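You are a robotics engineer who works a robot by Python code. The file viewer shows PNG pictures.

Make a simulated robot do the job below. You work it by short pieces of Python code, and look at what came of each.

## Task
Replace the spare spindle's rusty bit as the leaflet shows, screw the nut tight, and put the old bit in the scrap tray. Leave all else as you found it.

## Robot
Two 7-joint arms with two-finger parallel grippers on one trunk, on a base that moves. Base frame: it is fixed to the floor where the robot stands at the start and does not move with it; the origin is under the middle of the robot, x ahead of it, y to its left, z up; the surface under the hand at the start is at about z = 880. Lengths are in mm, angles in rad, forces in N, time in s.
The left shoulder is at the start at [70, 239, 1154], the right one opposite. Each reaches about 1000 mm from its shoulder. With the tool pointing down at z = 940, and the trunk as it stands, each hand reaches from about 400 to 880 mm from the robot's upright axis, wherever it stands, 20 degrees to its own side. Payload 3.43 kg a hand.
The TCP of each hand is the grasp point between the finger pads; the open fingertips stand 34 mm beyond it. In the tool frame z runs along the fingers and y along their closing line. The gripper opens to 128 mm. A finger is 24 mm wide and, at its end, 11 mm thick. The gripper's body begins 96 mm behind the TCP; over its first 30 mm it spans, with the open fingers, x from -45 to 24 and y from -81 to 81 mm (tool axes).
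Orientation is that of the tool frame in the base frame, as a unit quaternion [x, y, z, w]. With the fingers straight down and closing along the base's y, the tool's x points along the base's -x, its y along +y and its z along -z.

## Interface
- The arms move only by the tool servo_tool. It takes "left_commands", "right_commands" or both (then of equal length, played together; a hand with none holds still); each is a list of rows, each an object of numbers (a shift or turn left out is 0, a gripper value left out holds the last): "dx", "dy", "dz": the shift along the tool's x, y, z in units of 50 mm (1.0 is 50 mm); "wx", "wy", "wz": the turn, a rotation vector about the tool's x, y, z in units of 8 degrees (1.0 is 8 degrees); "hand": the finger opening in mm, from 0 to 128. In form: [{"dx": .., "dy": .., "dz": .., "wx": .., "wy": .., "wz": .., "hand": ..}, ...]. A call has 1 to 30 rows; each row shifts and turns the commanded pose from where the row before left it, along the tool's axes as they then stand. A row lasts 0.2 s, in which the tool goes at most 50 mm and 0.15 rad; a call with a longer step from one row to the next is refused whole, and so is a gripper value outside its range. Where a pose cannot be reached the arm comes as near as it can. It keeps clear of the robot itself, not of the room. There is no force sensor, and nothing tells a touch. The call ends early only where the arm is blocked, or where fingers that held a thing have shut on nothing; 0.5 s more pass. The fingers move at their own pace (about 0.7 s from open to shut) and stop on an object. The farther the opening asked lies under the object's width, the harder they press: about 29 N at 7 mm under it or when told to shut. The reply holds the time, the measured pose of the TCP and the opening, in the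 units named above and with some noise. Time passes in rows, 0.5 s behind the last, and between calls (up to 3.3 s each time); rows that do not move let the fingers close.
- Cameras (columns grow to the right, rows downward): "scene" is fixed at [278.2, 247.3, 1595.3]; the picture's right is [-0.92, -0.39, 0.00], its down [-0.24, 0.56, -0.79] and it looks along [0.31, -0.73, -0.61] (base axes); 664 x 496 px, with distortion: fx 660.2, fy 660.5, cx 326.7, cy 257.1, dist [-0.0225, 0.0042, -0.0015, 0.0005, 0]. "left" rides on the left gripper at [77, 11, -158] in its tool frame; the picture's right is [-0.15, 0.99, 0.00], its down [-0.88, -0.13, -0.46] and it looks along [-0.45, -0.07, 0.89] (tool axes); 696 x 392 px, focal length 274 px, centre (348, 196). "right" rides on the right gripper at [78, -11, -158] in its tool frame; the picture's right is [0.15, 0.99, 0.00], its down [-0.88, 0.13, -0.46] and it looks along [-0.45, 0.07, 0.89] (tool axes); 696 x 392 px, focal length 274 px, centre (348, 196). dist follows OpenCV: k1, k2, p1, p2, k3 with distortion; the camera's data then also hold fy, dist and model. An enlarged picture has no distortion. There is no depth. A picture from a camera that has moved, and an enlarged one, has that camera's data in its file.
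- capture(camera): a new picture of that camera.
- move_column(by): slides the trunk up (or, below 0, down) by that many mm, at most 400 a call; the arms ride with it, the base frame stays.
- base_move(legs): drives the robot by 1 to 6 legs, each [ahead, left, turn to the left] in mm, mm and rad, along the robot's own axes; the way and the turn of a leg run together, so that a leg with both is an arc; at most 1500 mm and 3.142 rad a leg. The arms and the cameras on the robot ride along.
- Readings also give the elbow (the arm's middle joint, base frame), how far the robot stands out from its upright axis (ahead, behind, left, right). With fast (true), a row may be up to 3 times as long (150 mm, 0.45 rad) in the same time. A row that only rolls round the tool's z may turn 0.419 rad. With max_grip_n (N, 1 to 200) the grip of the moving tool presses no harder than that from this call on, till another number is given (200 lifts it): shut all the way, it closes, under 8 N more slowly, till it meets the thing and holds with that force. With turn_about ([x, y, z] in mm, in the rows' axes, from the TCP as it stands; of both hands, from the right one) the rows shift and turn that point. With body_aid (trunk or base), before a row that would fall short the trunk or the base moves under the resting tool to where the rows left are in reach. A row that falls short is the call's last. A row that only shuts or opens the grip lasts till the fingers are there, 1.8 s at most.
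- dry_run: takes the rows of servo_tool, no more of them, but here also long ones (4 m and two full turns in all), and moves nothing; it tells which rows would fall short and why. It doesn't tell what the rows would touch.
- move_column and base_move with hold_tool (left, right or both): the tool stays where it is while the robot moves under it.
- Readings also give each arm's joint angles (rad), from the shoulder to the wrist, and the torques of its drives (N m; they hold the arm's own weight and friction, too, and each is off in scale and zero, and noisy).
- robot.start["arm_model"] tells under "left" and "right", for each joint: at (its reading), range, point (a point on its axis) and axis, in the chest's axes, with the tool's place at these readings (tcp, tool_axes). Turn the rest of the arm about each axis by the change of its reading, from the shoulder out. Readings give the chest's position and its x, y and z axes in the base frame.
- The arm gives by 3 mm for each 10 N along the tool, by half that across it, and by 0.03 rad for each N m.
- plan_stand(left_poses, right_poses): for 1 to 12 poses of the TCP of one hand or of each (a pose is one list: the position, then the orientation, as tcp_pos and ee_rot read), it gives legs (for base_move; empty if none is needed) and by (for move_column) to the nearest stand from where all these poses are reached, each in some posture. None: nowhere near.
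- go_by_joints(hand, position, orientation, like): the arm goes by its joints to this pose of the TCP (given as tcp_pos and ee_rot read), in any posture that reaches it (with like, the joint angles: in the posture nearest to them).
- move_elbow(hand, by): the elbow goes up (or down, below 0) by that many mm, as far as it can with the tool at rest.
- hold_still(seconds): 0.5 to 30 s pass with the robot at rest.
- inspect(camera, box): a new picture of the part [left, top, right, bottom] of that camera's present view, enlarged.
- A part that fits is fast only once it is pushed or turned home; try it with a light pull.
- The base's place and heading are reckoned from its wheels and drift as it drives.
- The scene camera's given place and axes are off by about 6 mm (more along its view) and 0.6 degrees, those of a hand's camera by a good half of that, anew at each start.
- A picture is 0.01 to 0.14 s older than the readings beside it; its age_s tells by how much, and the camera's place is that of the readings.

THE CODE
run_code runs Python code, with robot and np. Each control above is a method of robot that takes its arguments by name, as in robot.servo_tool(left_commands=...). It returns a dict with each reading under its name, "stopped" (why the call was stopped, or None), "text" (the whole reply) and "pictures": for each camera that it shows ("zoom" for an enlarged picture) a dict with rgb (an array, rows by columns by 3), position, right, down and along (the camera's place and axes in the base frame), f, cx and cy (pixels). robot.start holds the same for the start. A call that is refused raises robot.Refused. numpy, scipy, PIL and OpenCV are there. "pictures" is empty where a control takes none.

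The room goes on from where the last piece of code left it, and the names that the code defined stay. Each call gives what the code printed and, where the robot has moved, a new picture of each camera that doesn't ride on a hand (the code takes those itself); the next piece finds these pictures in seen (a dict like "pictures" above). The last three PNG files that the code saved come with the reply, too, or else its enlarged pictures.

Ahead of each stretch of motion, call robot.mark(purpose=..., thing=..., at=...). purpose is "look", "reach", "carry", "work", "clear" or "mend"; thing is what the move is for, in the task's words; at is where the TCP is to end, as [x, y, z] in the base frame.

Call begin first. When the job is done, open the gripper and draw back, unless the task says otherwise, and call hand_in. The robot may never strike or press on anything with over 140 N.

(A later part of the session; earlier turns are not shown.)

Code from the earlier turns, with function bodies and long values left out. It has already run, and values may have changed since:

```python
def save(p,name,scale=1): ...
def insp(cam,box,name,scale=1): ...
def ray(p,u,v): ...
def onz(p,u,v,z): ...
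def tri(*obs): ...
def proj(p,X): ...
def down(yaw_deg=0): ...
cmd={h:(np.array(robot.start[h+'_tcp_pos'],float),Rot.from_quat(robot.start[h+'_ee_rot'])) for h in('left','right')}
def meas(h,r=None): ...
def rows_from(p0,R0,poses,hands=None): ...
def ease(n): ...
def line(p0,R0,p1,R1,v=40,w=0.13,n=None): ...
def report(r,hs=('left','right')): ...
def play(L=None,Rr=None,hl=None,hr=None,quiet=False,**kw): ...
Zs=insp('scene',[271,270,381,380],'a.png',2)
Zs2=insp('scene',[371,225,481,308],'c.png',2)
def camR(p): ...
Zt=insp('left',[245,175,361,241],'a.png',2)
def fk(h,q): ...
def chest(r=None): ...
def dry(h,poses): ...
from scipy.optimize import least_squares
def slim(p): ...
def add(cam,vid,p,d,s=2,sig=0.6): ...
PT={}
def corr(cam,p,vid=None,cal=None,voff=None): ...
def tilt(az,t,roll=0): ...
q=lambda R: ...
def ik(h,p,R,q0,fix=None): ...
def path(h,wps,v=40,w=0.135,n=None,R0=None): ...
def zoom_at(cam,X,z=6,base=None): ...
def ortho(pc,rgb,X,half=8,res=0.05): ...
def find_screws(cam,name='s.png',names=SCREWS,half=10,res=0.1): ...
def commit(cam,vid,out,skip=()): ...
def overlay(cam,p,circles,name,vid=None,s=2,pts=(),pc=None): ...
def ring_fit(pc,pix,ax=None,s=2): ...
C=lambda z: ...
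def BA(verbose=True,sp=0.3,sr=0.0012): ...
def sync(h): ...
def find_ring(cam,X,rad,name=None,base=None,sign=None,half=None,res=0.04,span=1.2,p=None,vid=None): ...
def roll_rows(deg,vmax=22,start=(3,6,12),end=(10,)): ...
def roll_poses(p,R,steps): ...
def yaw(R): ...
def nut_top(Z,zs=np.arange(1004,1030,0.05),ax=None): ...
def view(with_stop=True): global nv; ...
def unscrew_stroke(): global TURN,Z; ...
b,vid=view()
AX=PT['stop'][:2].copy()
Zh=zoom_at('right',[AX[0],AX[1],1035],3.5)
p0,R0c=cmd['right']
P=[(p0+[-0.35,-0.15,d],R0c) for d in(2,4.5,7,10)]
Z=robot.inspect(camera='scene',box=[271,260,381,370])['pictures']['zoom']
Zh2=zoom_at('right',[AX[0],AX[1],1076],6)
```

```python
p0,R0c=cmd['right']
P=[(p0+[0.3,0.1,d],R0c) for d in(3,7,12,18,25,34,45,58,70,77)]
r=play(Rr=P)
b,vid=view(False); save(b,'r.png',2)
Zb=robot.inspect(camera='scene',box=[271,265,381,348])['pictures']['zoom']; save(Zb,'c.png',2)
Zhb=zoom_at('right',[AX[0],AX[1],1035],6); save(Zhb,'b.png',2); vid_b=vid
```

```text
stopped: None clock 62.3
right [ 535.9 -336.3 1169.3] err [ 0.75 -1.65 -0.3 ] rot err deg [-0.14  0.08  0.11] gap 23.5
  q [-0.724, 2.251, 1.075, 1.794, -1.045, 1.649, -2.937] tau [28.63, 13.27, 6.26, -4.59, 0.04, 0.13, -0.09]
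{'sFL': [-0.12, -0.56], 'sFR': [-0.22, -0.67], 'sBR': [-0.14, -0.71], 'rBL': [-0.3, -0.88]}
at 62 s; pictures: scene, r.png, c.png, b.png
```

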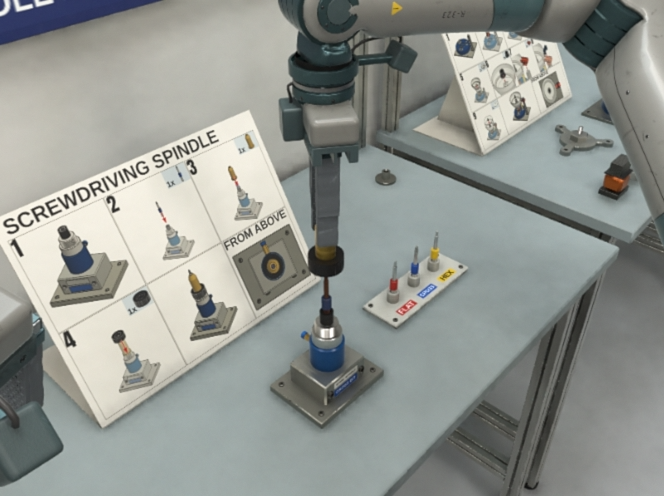

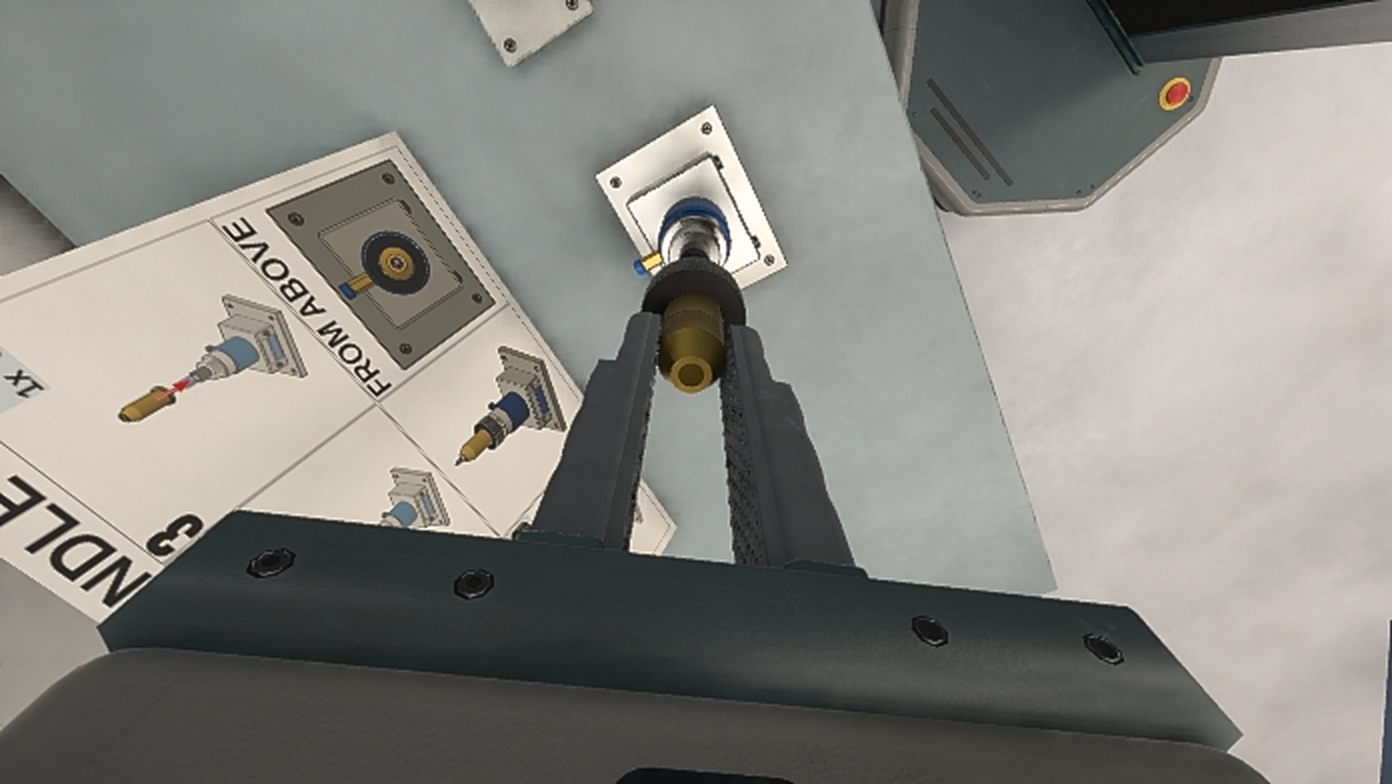

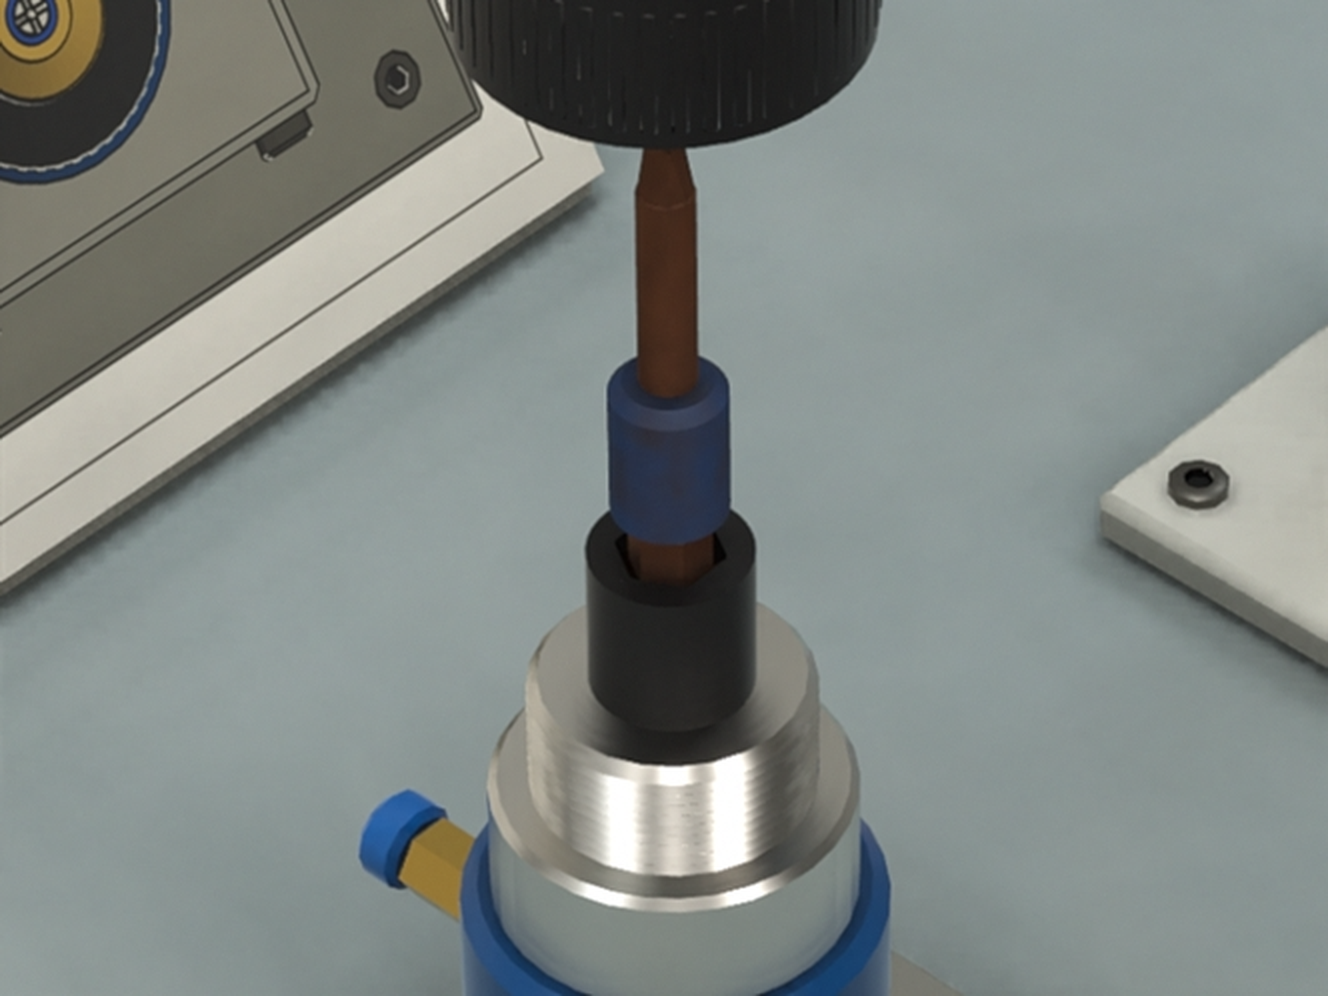

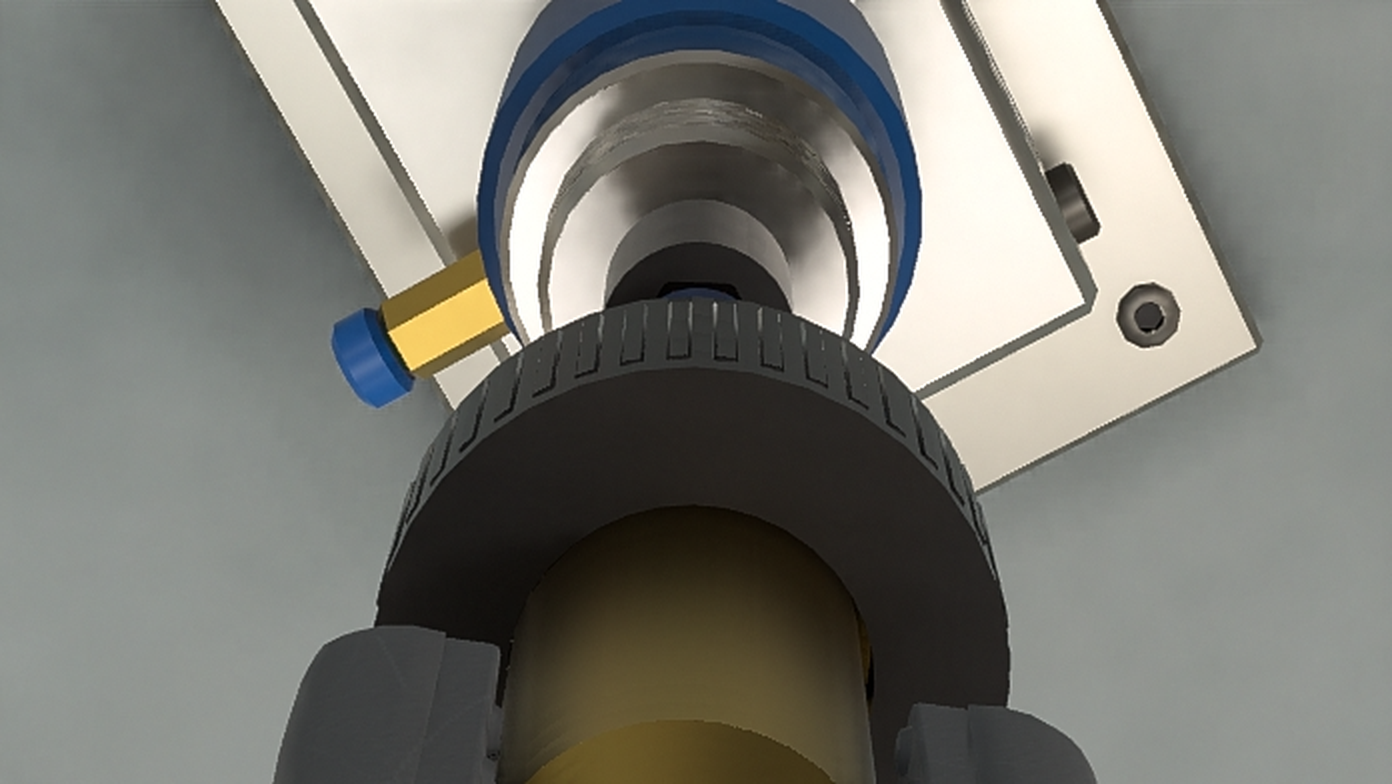

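```python
def ring_fit(pc,pix,ax=None,s=2,z0=None):
    ax=AX if ax is None else ax
    if z0 is None:
        m=np.mean(pix[:2],0); o,d=ray(pc,m[0]/s,m[1]/s); t=((ax-o[:2])@d[:2])/(d[:2]@d[:2]); z0=(o+t*d)[2]
    def f(x): return [np.linalg.norm(onz(pc,(u+.5)/s,(v+.5)/s,x[0])[:2]-ax)-x[1] for u,v in pix]
    o=least_squares(f,[z0,8]); return o.x,np.round(o.fun,2)
Zc=corr('scene',Zb)
print('stud top',ring_fit(Zc,[(526,684),(819,684),(673,782)]))
print('holder base',ring_fit(Zc,[(589,676),(755,676),(672,731)]))
print('holder top',ring_fit(Zc,[(586,551),(756,551),(671,606)]))
print('collar bottom',ring_fit(Zc,[(609,505),(731,505),(670,545)]))
print('collar top',ring_fit(Zc,[(607,391),(730,391),(668,430)]))
print('shaft top',ring_fit(Zc,[(635,192),(696,192),(666,210)]))
print('nut bottom',ring_fit(Zc,[(447,15),(882,15),(665,150)]))
Z2=corr('scene',Zs2); CX=PT['ctip'][:2]
print('rack: post top',ring_fit(Z2,[(446,603),(594,603),(519,646)],CX))
print('post base',ring_fit(Z2,[(440,705),(585,705),(512,749)],CX))
print('collar bottom',ring_fit(Z2,[(476,566),(572,566),(524,595)],CX))
print('collar top',ring_fit(Z2,[(483,473),(581,473),(532,501)],CX))
print('tip',PT['ctip'])
for az in(-50,-60,-70):
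  for t in (30,40,50):
    print('L',az,t,dry('left',[([500,-150,1130],tilt(az,t)),([525,-318,1062],tilt(az,t)),([525,-318,1110],tilt(az,t)),([600,-80,1110],tilt(-30,t+5)),([800,10,1060],tilt(-15,55)),([930,-26,950],tilt(-15,60))]))
```

```text
stud top (array([997.87,  15.99]), array([ 0.03, -0.04,  0.  ]))
holder base (array([998.83,   9.06]), array([ 0.08, -0.08,  0.  ]))
holder top (array([1017.17,    9.16]), array([ 0.01, -0.01,  0.  ]))
collar bottom (array([1023.54,    6.54]), array([ 0.05, -0.05,  0.  ]))
collar top (array([1039.76,    6.52]), array([ 0.04, -0.05,  0.  ]))
shaft top (array([1067.03,    3.18]), array([ 0.08, -0.08,  0.  ]))
nut bottom (array([1090.5 ,   22.19]), array([-0.06,  0.06, -0.  ]))
rack: post top (array([906.44,  10.12]), array([ 0.15, -0.11, -0.04]))
post base (array([888.21,  10.05]), array([-0.14,  0.1 ,  0.04]))
collar bottom (array([912.55,   6.55]), array([-0.03,  0.02,  0.01]))
collar top (array([928.83,   6.62]), array([ 0.07, -0.05, -0.02]))
tip [ 486.54 -583.4   966.27]
L -50 30 every row is in reach
L -50 40 every row is in reach
L -50 50 every row is in reach
L -60 30 every row is in reach
L -60 40 every row is in reach
L -60 50 every row is in reach
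L -70 30 every row is in reach
L -70 40 every row is in reach
L -70 50 every row is in reach
at 62 s; pictures: scene
```

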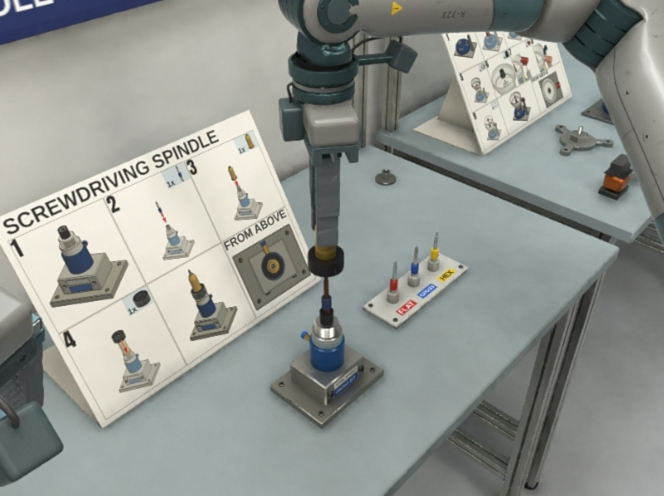

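```python
sync('right')
PARK=np.array([421.,-432.])
robot.mark(purpose='carry',thing='sleeve with the nut on it',at=[421,-432,952])
P=path('right',[([475,-388,1150],down(20)),([424,-430,1030],down(3)),([421,-432,966],down(0))],v=30)
P+=[(np.array([421,-432,z],float),down(0)) for z in(960,956,953,952)]
r=play(Rr=P)
Z=zoom_at('scene',[421,-432,910],6); save(Z,'c.png',2)
Zh=zoom_at('right',[421,-432,915],4); save(Zh,'b.png',2)
```

```text
stopped: None clock 65.8
right [ 420.2 -429.6  953.3] err [-0.8  2.4  1.3] rot err deg [0.11 0.23 0.11] gap 23.5
  q [-0.777, 1.78, 0.789, 2.251, -1.454, 1.478, -2.321] tau [18.16, 16.53, 5.75, -0.87, -0.09, 0.01, 0.02]
at 66 s; pictures: scene, c.png, b.png
```

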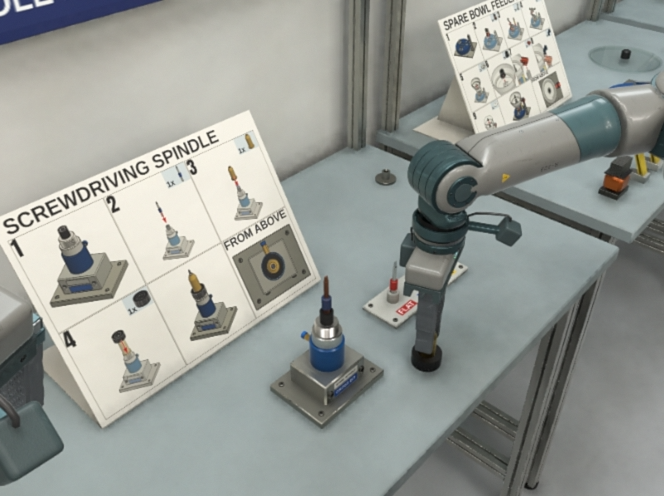

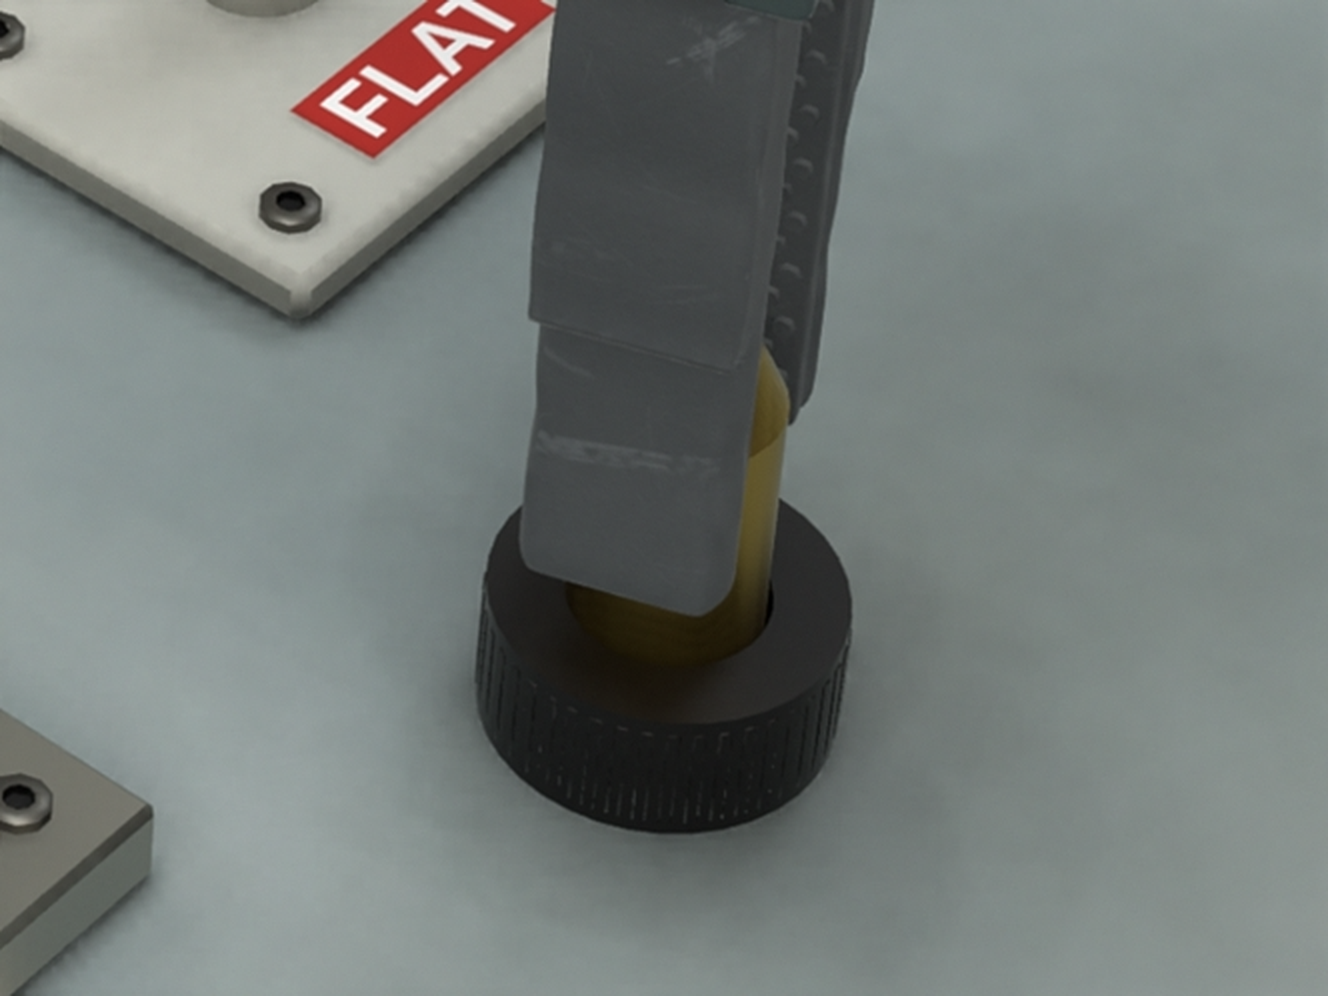

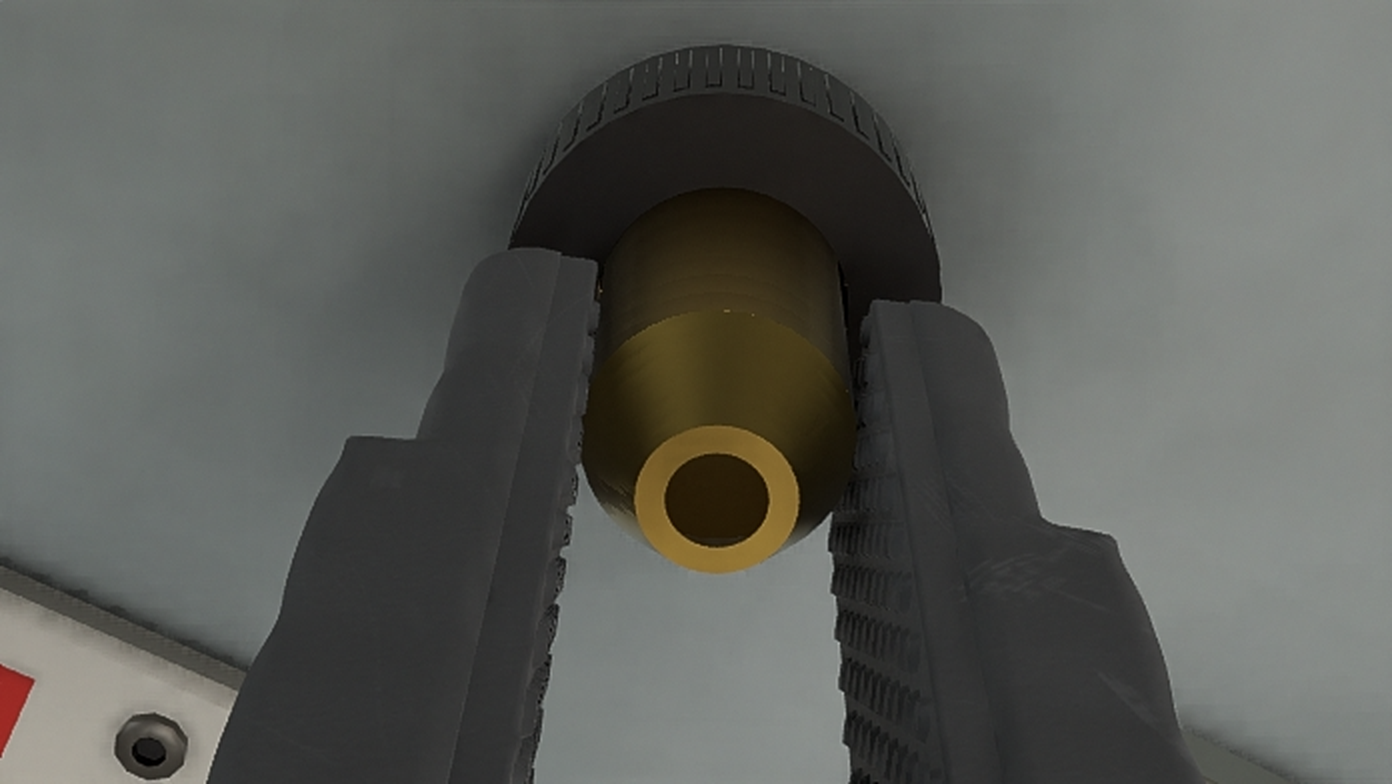

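```python
pT,RT=meas('right'); pc=corr('right',Zh)
for z in(897,899,901):
    pts=np.array([onz(pc,u/2,v/2,z)[:2] for u,v in[(512,245),(725,92),(941,290)]])
    s=least_squares(lambda c:np.linalg.norm(pts-c[:2],axis=1)-c[2],[421,-432,22]); print(z,s.x)
PARKPOSE=(pT.copy(),RT)
sync('right'); p0,R0c=cmd['right']
CX=PT['ctip'][:2].copy()
robot.mark(purpose='clear',thing='sleeve with the nut on it',at=[p0[0],p0[1],995])
P=[(p0,R0c),(p0+[0,0,14],R0c),(p0+[0,0,40],R0c)]
r=play(Rr=P,hr=[40,None,None],quiet=True)
robot.mark(purpose='reach',thing='new cross bit',at=[CX[0],CX[1],1012])
P=path('right',[([428,-452,1022],down(-4)),([478,-565,1022],down(-17)),([CX[0],CX[1],1012],down(-20))],v=35)
r=play(Rr=P,hr=[None]*2+[32]*(len(P)-2))
b,vid=view(False); save(b,'r.png',2); vid_c=vid
Zhc=zoom_at('right',[CX[0],CX[1],940],6); save(Zhc,'b.png',2)
Zsc2=zoom_at('scene',[CX[0],CX[1],930],6); save(Zsc2,'c.png',2)
```

```text
897 [ 418.88 -430.51   22.06]
899 [ 418.15 -430.61   21.85]
901 [ 417.42 -430.7    21.64]
stopped: None clock 69.6
right [ 485.4 -586.  1011.6] err [-1.14 -2.6  -0.4 ] rot err deg [ 0.23 -0.04 -0.15] gap 31.6
  q [-0.691, 1.756, 0.803, 1.749, -1.414, 1.644, -2.48] tau [19.23, 22.06, 6.47, -0.93, -0.07, 0.13, -0.01]
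{'sFR': [-0.74, 0.18], 'sBR': [-0.89, 0.12], 'rFL': [-0.85, 0.22], 'rFR': [-0.76, 0.58], 'rBR': [-0.89, 0.6], 'rBL': [-0.97, 0.26]}
at 70 s; pictures: scene, r.png, b.png, c.png
```

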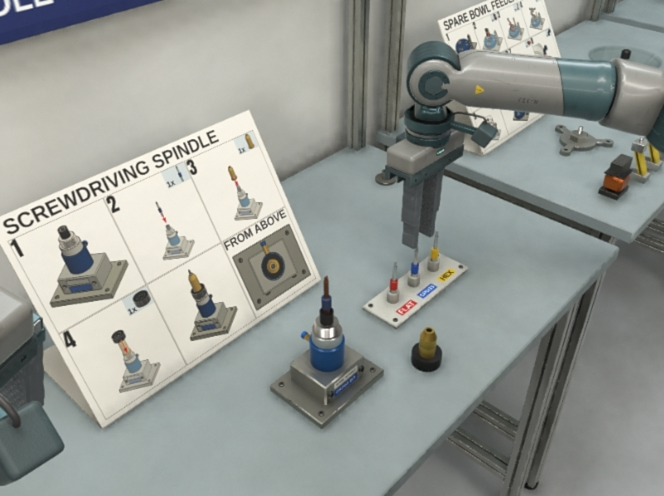

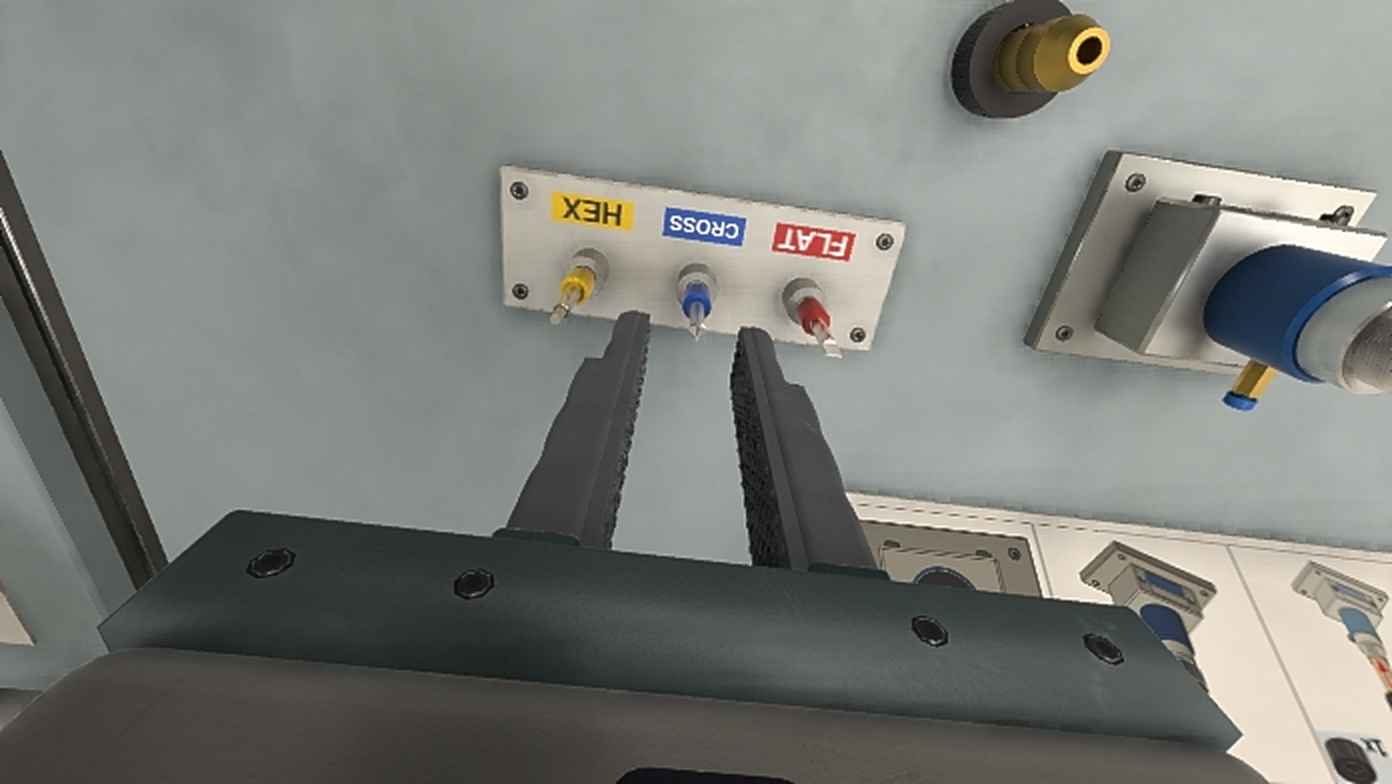

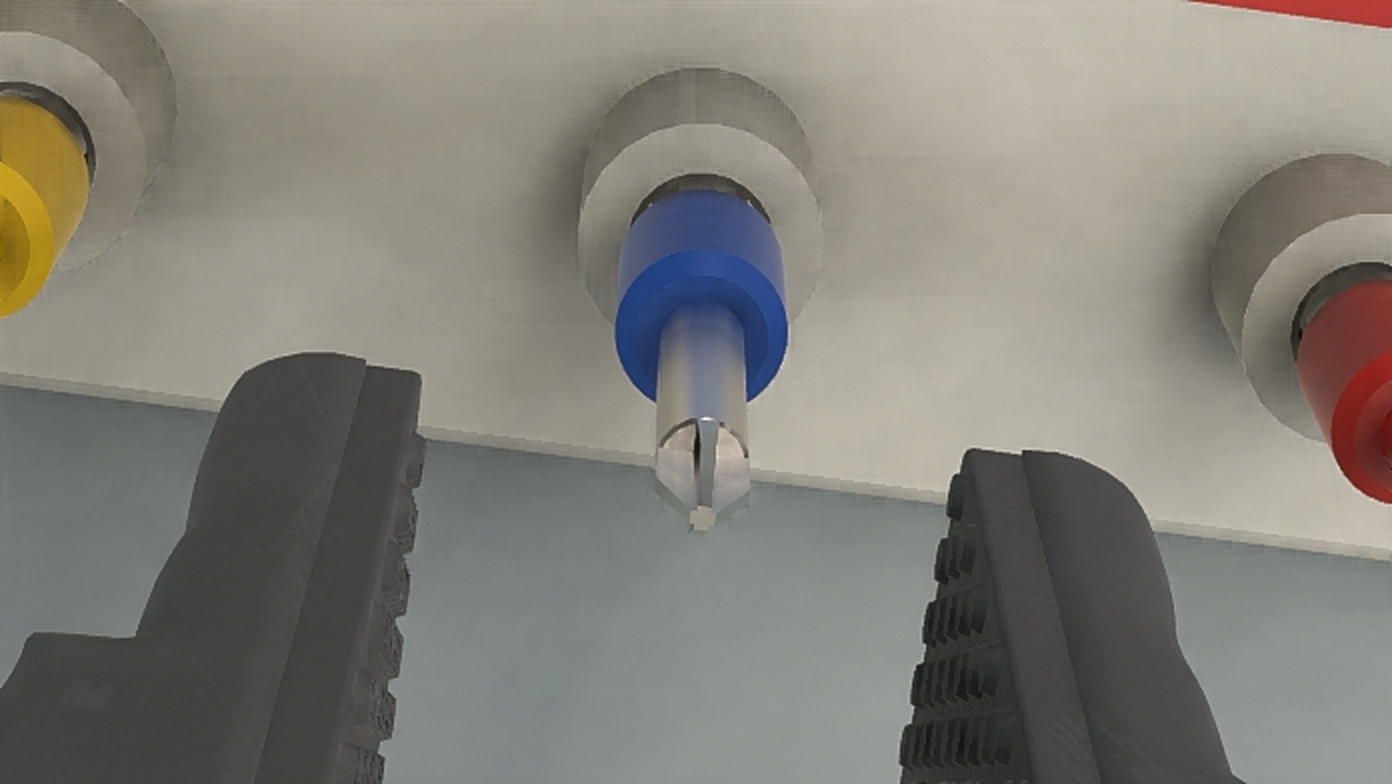

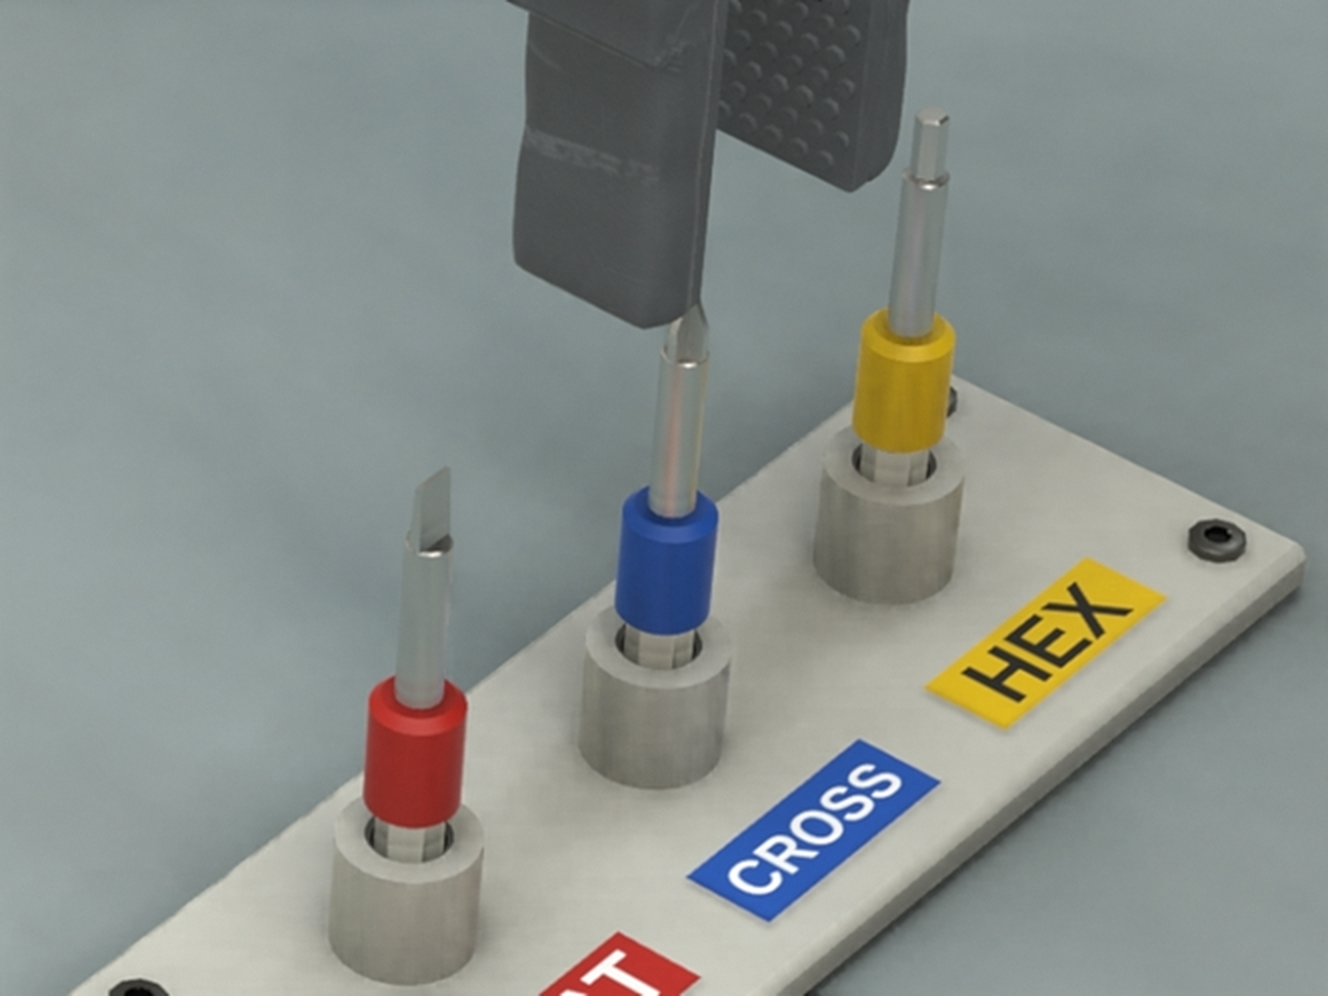

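```python
add('right',vid_c,Zhc,dict(ctip=(702,518)))
BA(False,sp=0.7,sr=0.002); AX=PT['stop'][:2].copy(); CX=PT['ctip'][:2].copy()
Ztc=corr('left',Zt,'l1')
print('tray front bottom',onz(Ztc,280/2,181/2,880.5),onz(Ztc,950/2,213/2,880.5))
for z in(912,916,920): print(z,[onz(Ztc,u/2,v/2,z)[:2] for u,v in[(275,301),(985,330),(955,672),(250,648)]])
for az,t in((-55,65),(-65,65),(-55,55),(-45,65)):
    RG=tilt(az,t); zg=RG.apply([0,0,1]); G=np.r_[AX,1038]-20*zg
    for t2,ro in((42,35),(42,-35),(48,35),(48,-35)):
        print(az,t,t2,ro,dry('left',[(G-70*zg,RG),(G,RG),(G+[0,0,50],RG),([600,-90,1100],tilt(-35,55)),([800,0,1070],tilt(-17,t2,ro/2)),([935,-30,1000],tilt(-17,t2,ro)),([940,-30,925],tilt(-17,t2,ro))])[:200])
```

```text
rms px 0.154 n 109 worst [('r0', 'ctip', [-0.8, -0.4]), ('r0', 'sFR', [0.5, -0.2]), ('r0', 'rBR', [0.2, 0.4])]
plate centre [ 535.03 -335.34  893.51] stop [ 534.94 -335.33 1061.09] [0.28 0.3  0.41] ctip [ 486.43 -583.92  965.76]
tray front bottom [889.61 -86.   880.5 ] [924.6   41.85 880.5 ]
912 [array([891.89, -82.91]), array([927.33,  48.5 ]), array([1033.33,   20.26]), array([ 992.61, -125.21])]
916 [array([888.08, -80.89]), array([923.2 ,  49.34]), array([1028.24,   21.35]), array([ 987.89, -122.81])]
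920 [array([884.27, -78.86]), array([919.06,  50.17]), array([1023.15,   22.44]), array([ 983.17, -120.4 ])]
-55 65 42 35 every row is in reach
-55 65 42 -35 left hand would fall short: row 6, 7 (row 6: joint 7 at its end (1 is at the shoulder); short by 32.0 mm and 0.07 rad; another posture of the arm reaches the last pose; with body_aid the robot looks f
-55 65 48 35 every row is in reach
-55 65 48 -35 every row is in reach
-65 65 42 35 every row is in reach
-65 65 42 -35 left hand would fall short: row 6, 7 (row 6: joint 7 at its end (1 is at the shoulder); short by 32.0 mm and 0.07 rad; another posture of the arm reaches the last pose; with body_aid the robot looks f
-65 65 48 35 every row is in reach
-65 65 48 -35 every row is in reach
-55 55 42 35 every row is in reach
-55 55 42 -35 left hand would fall short: row 6, 7 (row 6: joint 7 at its end (1 is at the shoulder); short by 32.0 mm and 0.07 rad; another posture of the arm reaches the last pose; with body_aid the robot looks f
-55 55 48 35 every row is in reach
-55 55 48 -35 every row is in reach
-45 65 42 35 every row is in reach
-45 65 42 -35 left hand would fall short: row 6, 7 (row 6: joint 7 at its end (1 is at the shoulder); short by 32.0 mm and 0.07 rad; another posture of the arm reaches the last pose; with body_aid the robot looks f
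-45 65 48 35 every row is in reach
-45 65 48 -35 every row is in reach
at 70 s; pictures: scene
```

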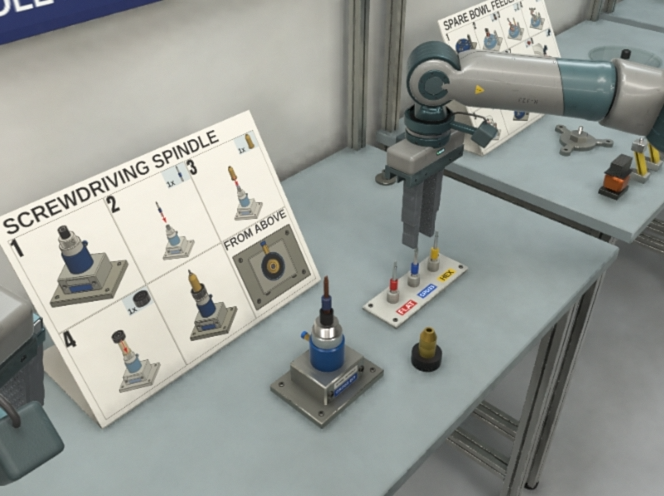

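```python
sync('left')
RG=tilt(-50,65); zg=RG.apply([0,0,1]); G=np.r_[AX,1038]-20*zg
P=path('left',[(G-130*zg+[25,30,10],tilt(-45,60)),(G-40*zg,RG)],v=40)
print(len(P),robot.dry_run(left_commands=rows_from(*cmd['left'],P))['text'])
robot.mark(purpose='reach',thing='rusty bit',at=G.tolist())
r=play(L=P,hl=np.linspace(128,32,len(P)))
b,out=find_screws('left'); save(b,'l.png',2)
Zh=zoom_at('left',np.r_[AX,1030],4); save(Zh,'b.png',2)
```

```text
14 every row is in reach
stopped: None clock 73.0
left [ 501.2 -293.8 1062.4] err [ 1.21 -0.13 -0.96] rot err deg [ 0.08 -0.    0.12] gap 32.2
  q [1.763, -0.068, -1.702, 2.026, -2.648, 1.148, -1.527] tau [22.42, 2.07, 5.43, -2.42, -0.53, 0.02, 0.26]
{'rFL': [1.36, -2.62], 'rFR': [2.19, 2.99], 'rBL': [1.66, -2.77]}
at 73 s; pictures: scene, s.png, l.png, b.png
```

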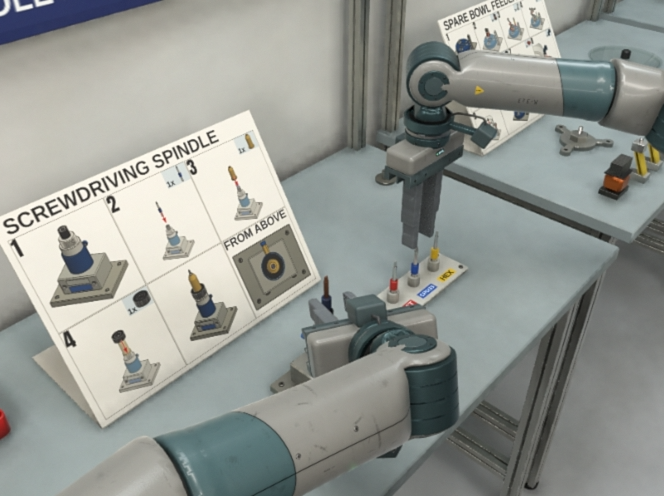

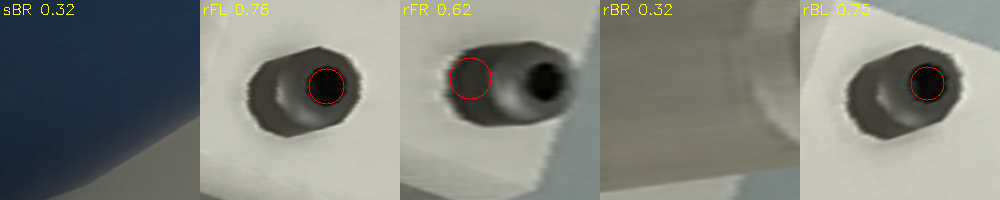

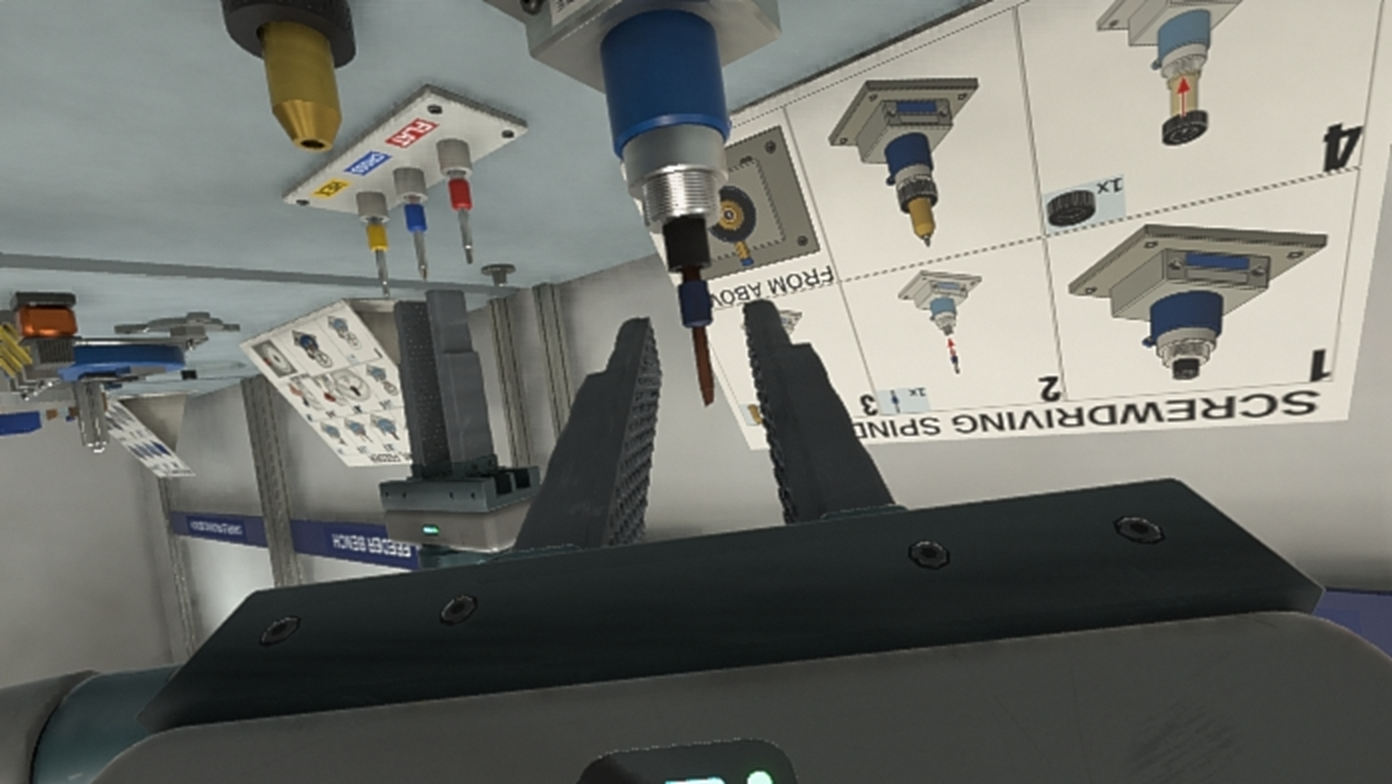

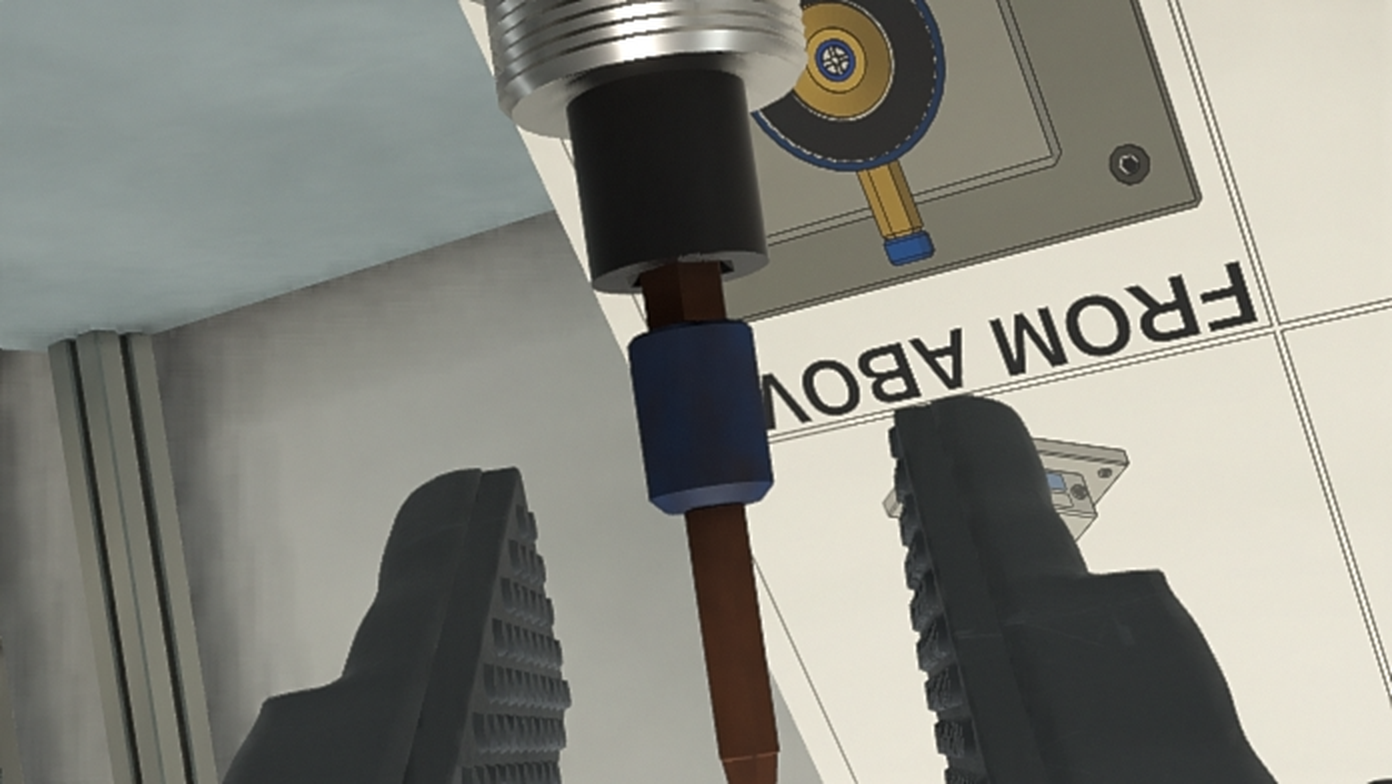

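```python
def tool_ray(h,pc,u,v):
    pT,RT=meas(h); o,d=ray(pc,(u+.5)/2,(v+.5)/2); return RT.inv().apply(o-pT),RT.inv().apply(d)
pc=corr('left',Zh); pT,RT=meas('left'); F=[]
for u,v in((518,467),(895,409)):
    o,d=tool_ray('left',pc,u,v); F.append(o+d*(34-o[2])/d[2])
print(F); fm=np.mean(F,0)-[12,0,34]
n=np.array([np.cos(np.radians(-50)),np.sin(np.radians(-50)),0])
def bit_in_tool(pc,u,v):
    pT,RT=meas('left'); o,d=ray(pc,(u+.5)/2,(v+.5)/2); X=o+d*((np.r_[AX,0]-o)@n)/(d@n); return X,RT.inv().apply(X-pT)-fm
X,Xt=bit_in_tool(pc,701,414); print(X,Xt)
# collar centre (z 1031.7) as seen from the fingers
Xw=pT+RT.apply(Xt); G2=Xw+[0,0,6.3]-20*zg; print(G,G2)
sync('left')
if np.linalg.norm(G2-G)<5:
    r=play(L=path('left',[(G2,RG)],v=18))
    Zh=zoom_at('left',np.r_[AX,1033],5); save(Zh,'b.png',2)
    Z=zoom_at('scene',np.r_[AX,1040],6); save(Z,'c.png',2)
```

```text
[array([ 11.6 , -16.92,  34.  ]), array([11.73, 17.28, 34.  ])]
[ 534.84 -335.41 1031.75] [ 5.44 -1.3  61.45]
[ 523.29 -321.44 1046.45] [ 522.96 -321.53 1046.19]
stopped: None clock 74.4
left [ 523.3 -320.4 1046.2] err [0.34 1.13 0.01] rot err deg [ 0.08 -0.    0.12] gap 32.2
  q [1.728, -0.113, -1.724, 1.904, -2.667, 1.08, -1.555] tau [24.02, 1.9, 5.49, -1.33, -0.51, -0.02, 0.26]
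at 74 s; pictures: scene, b.png, c.png
```

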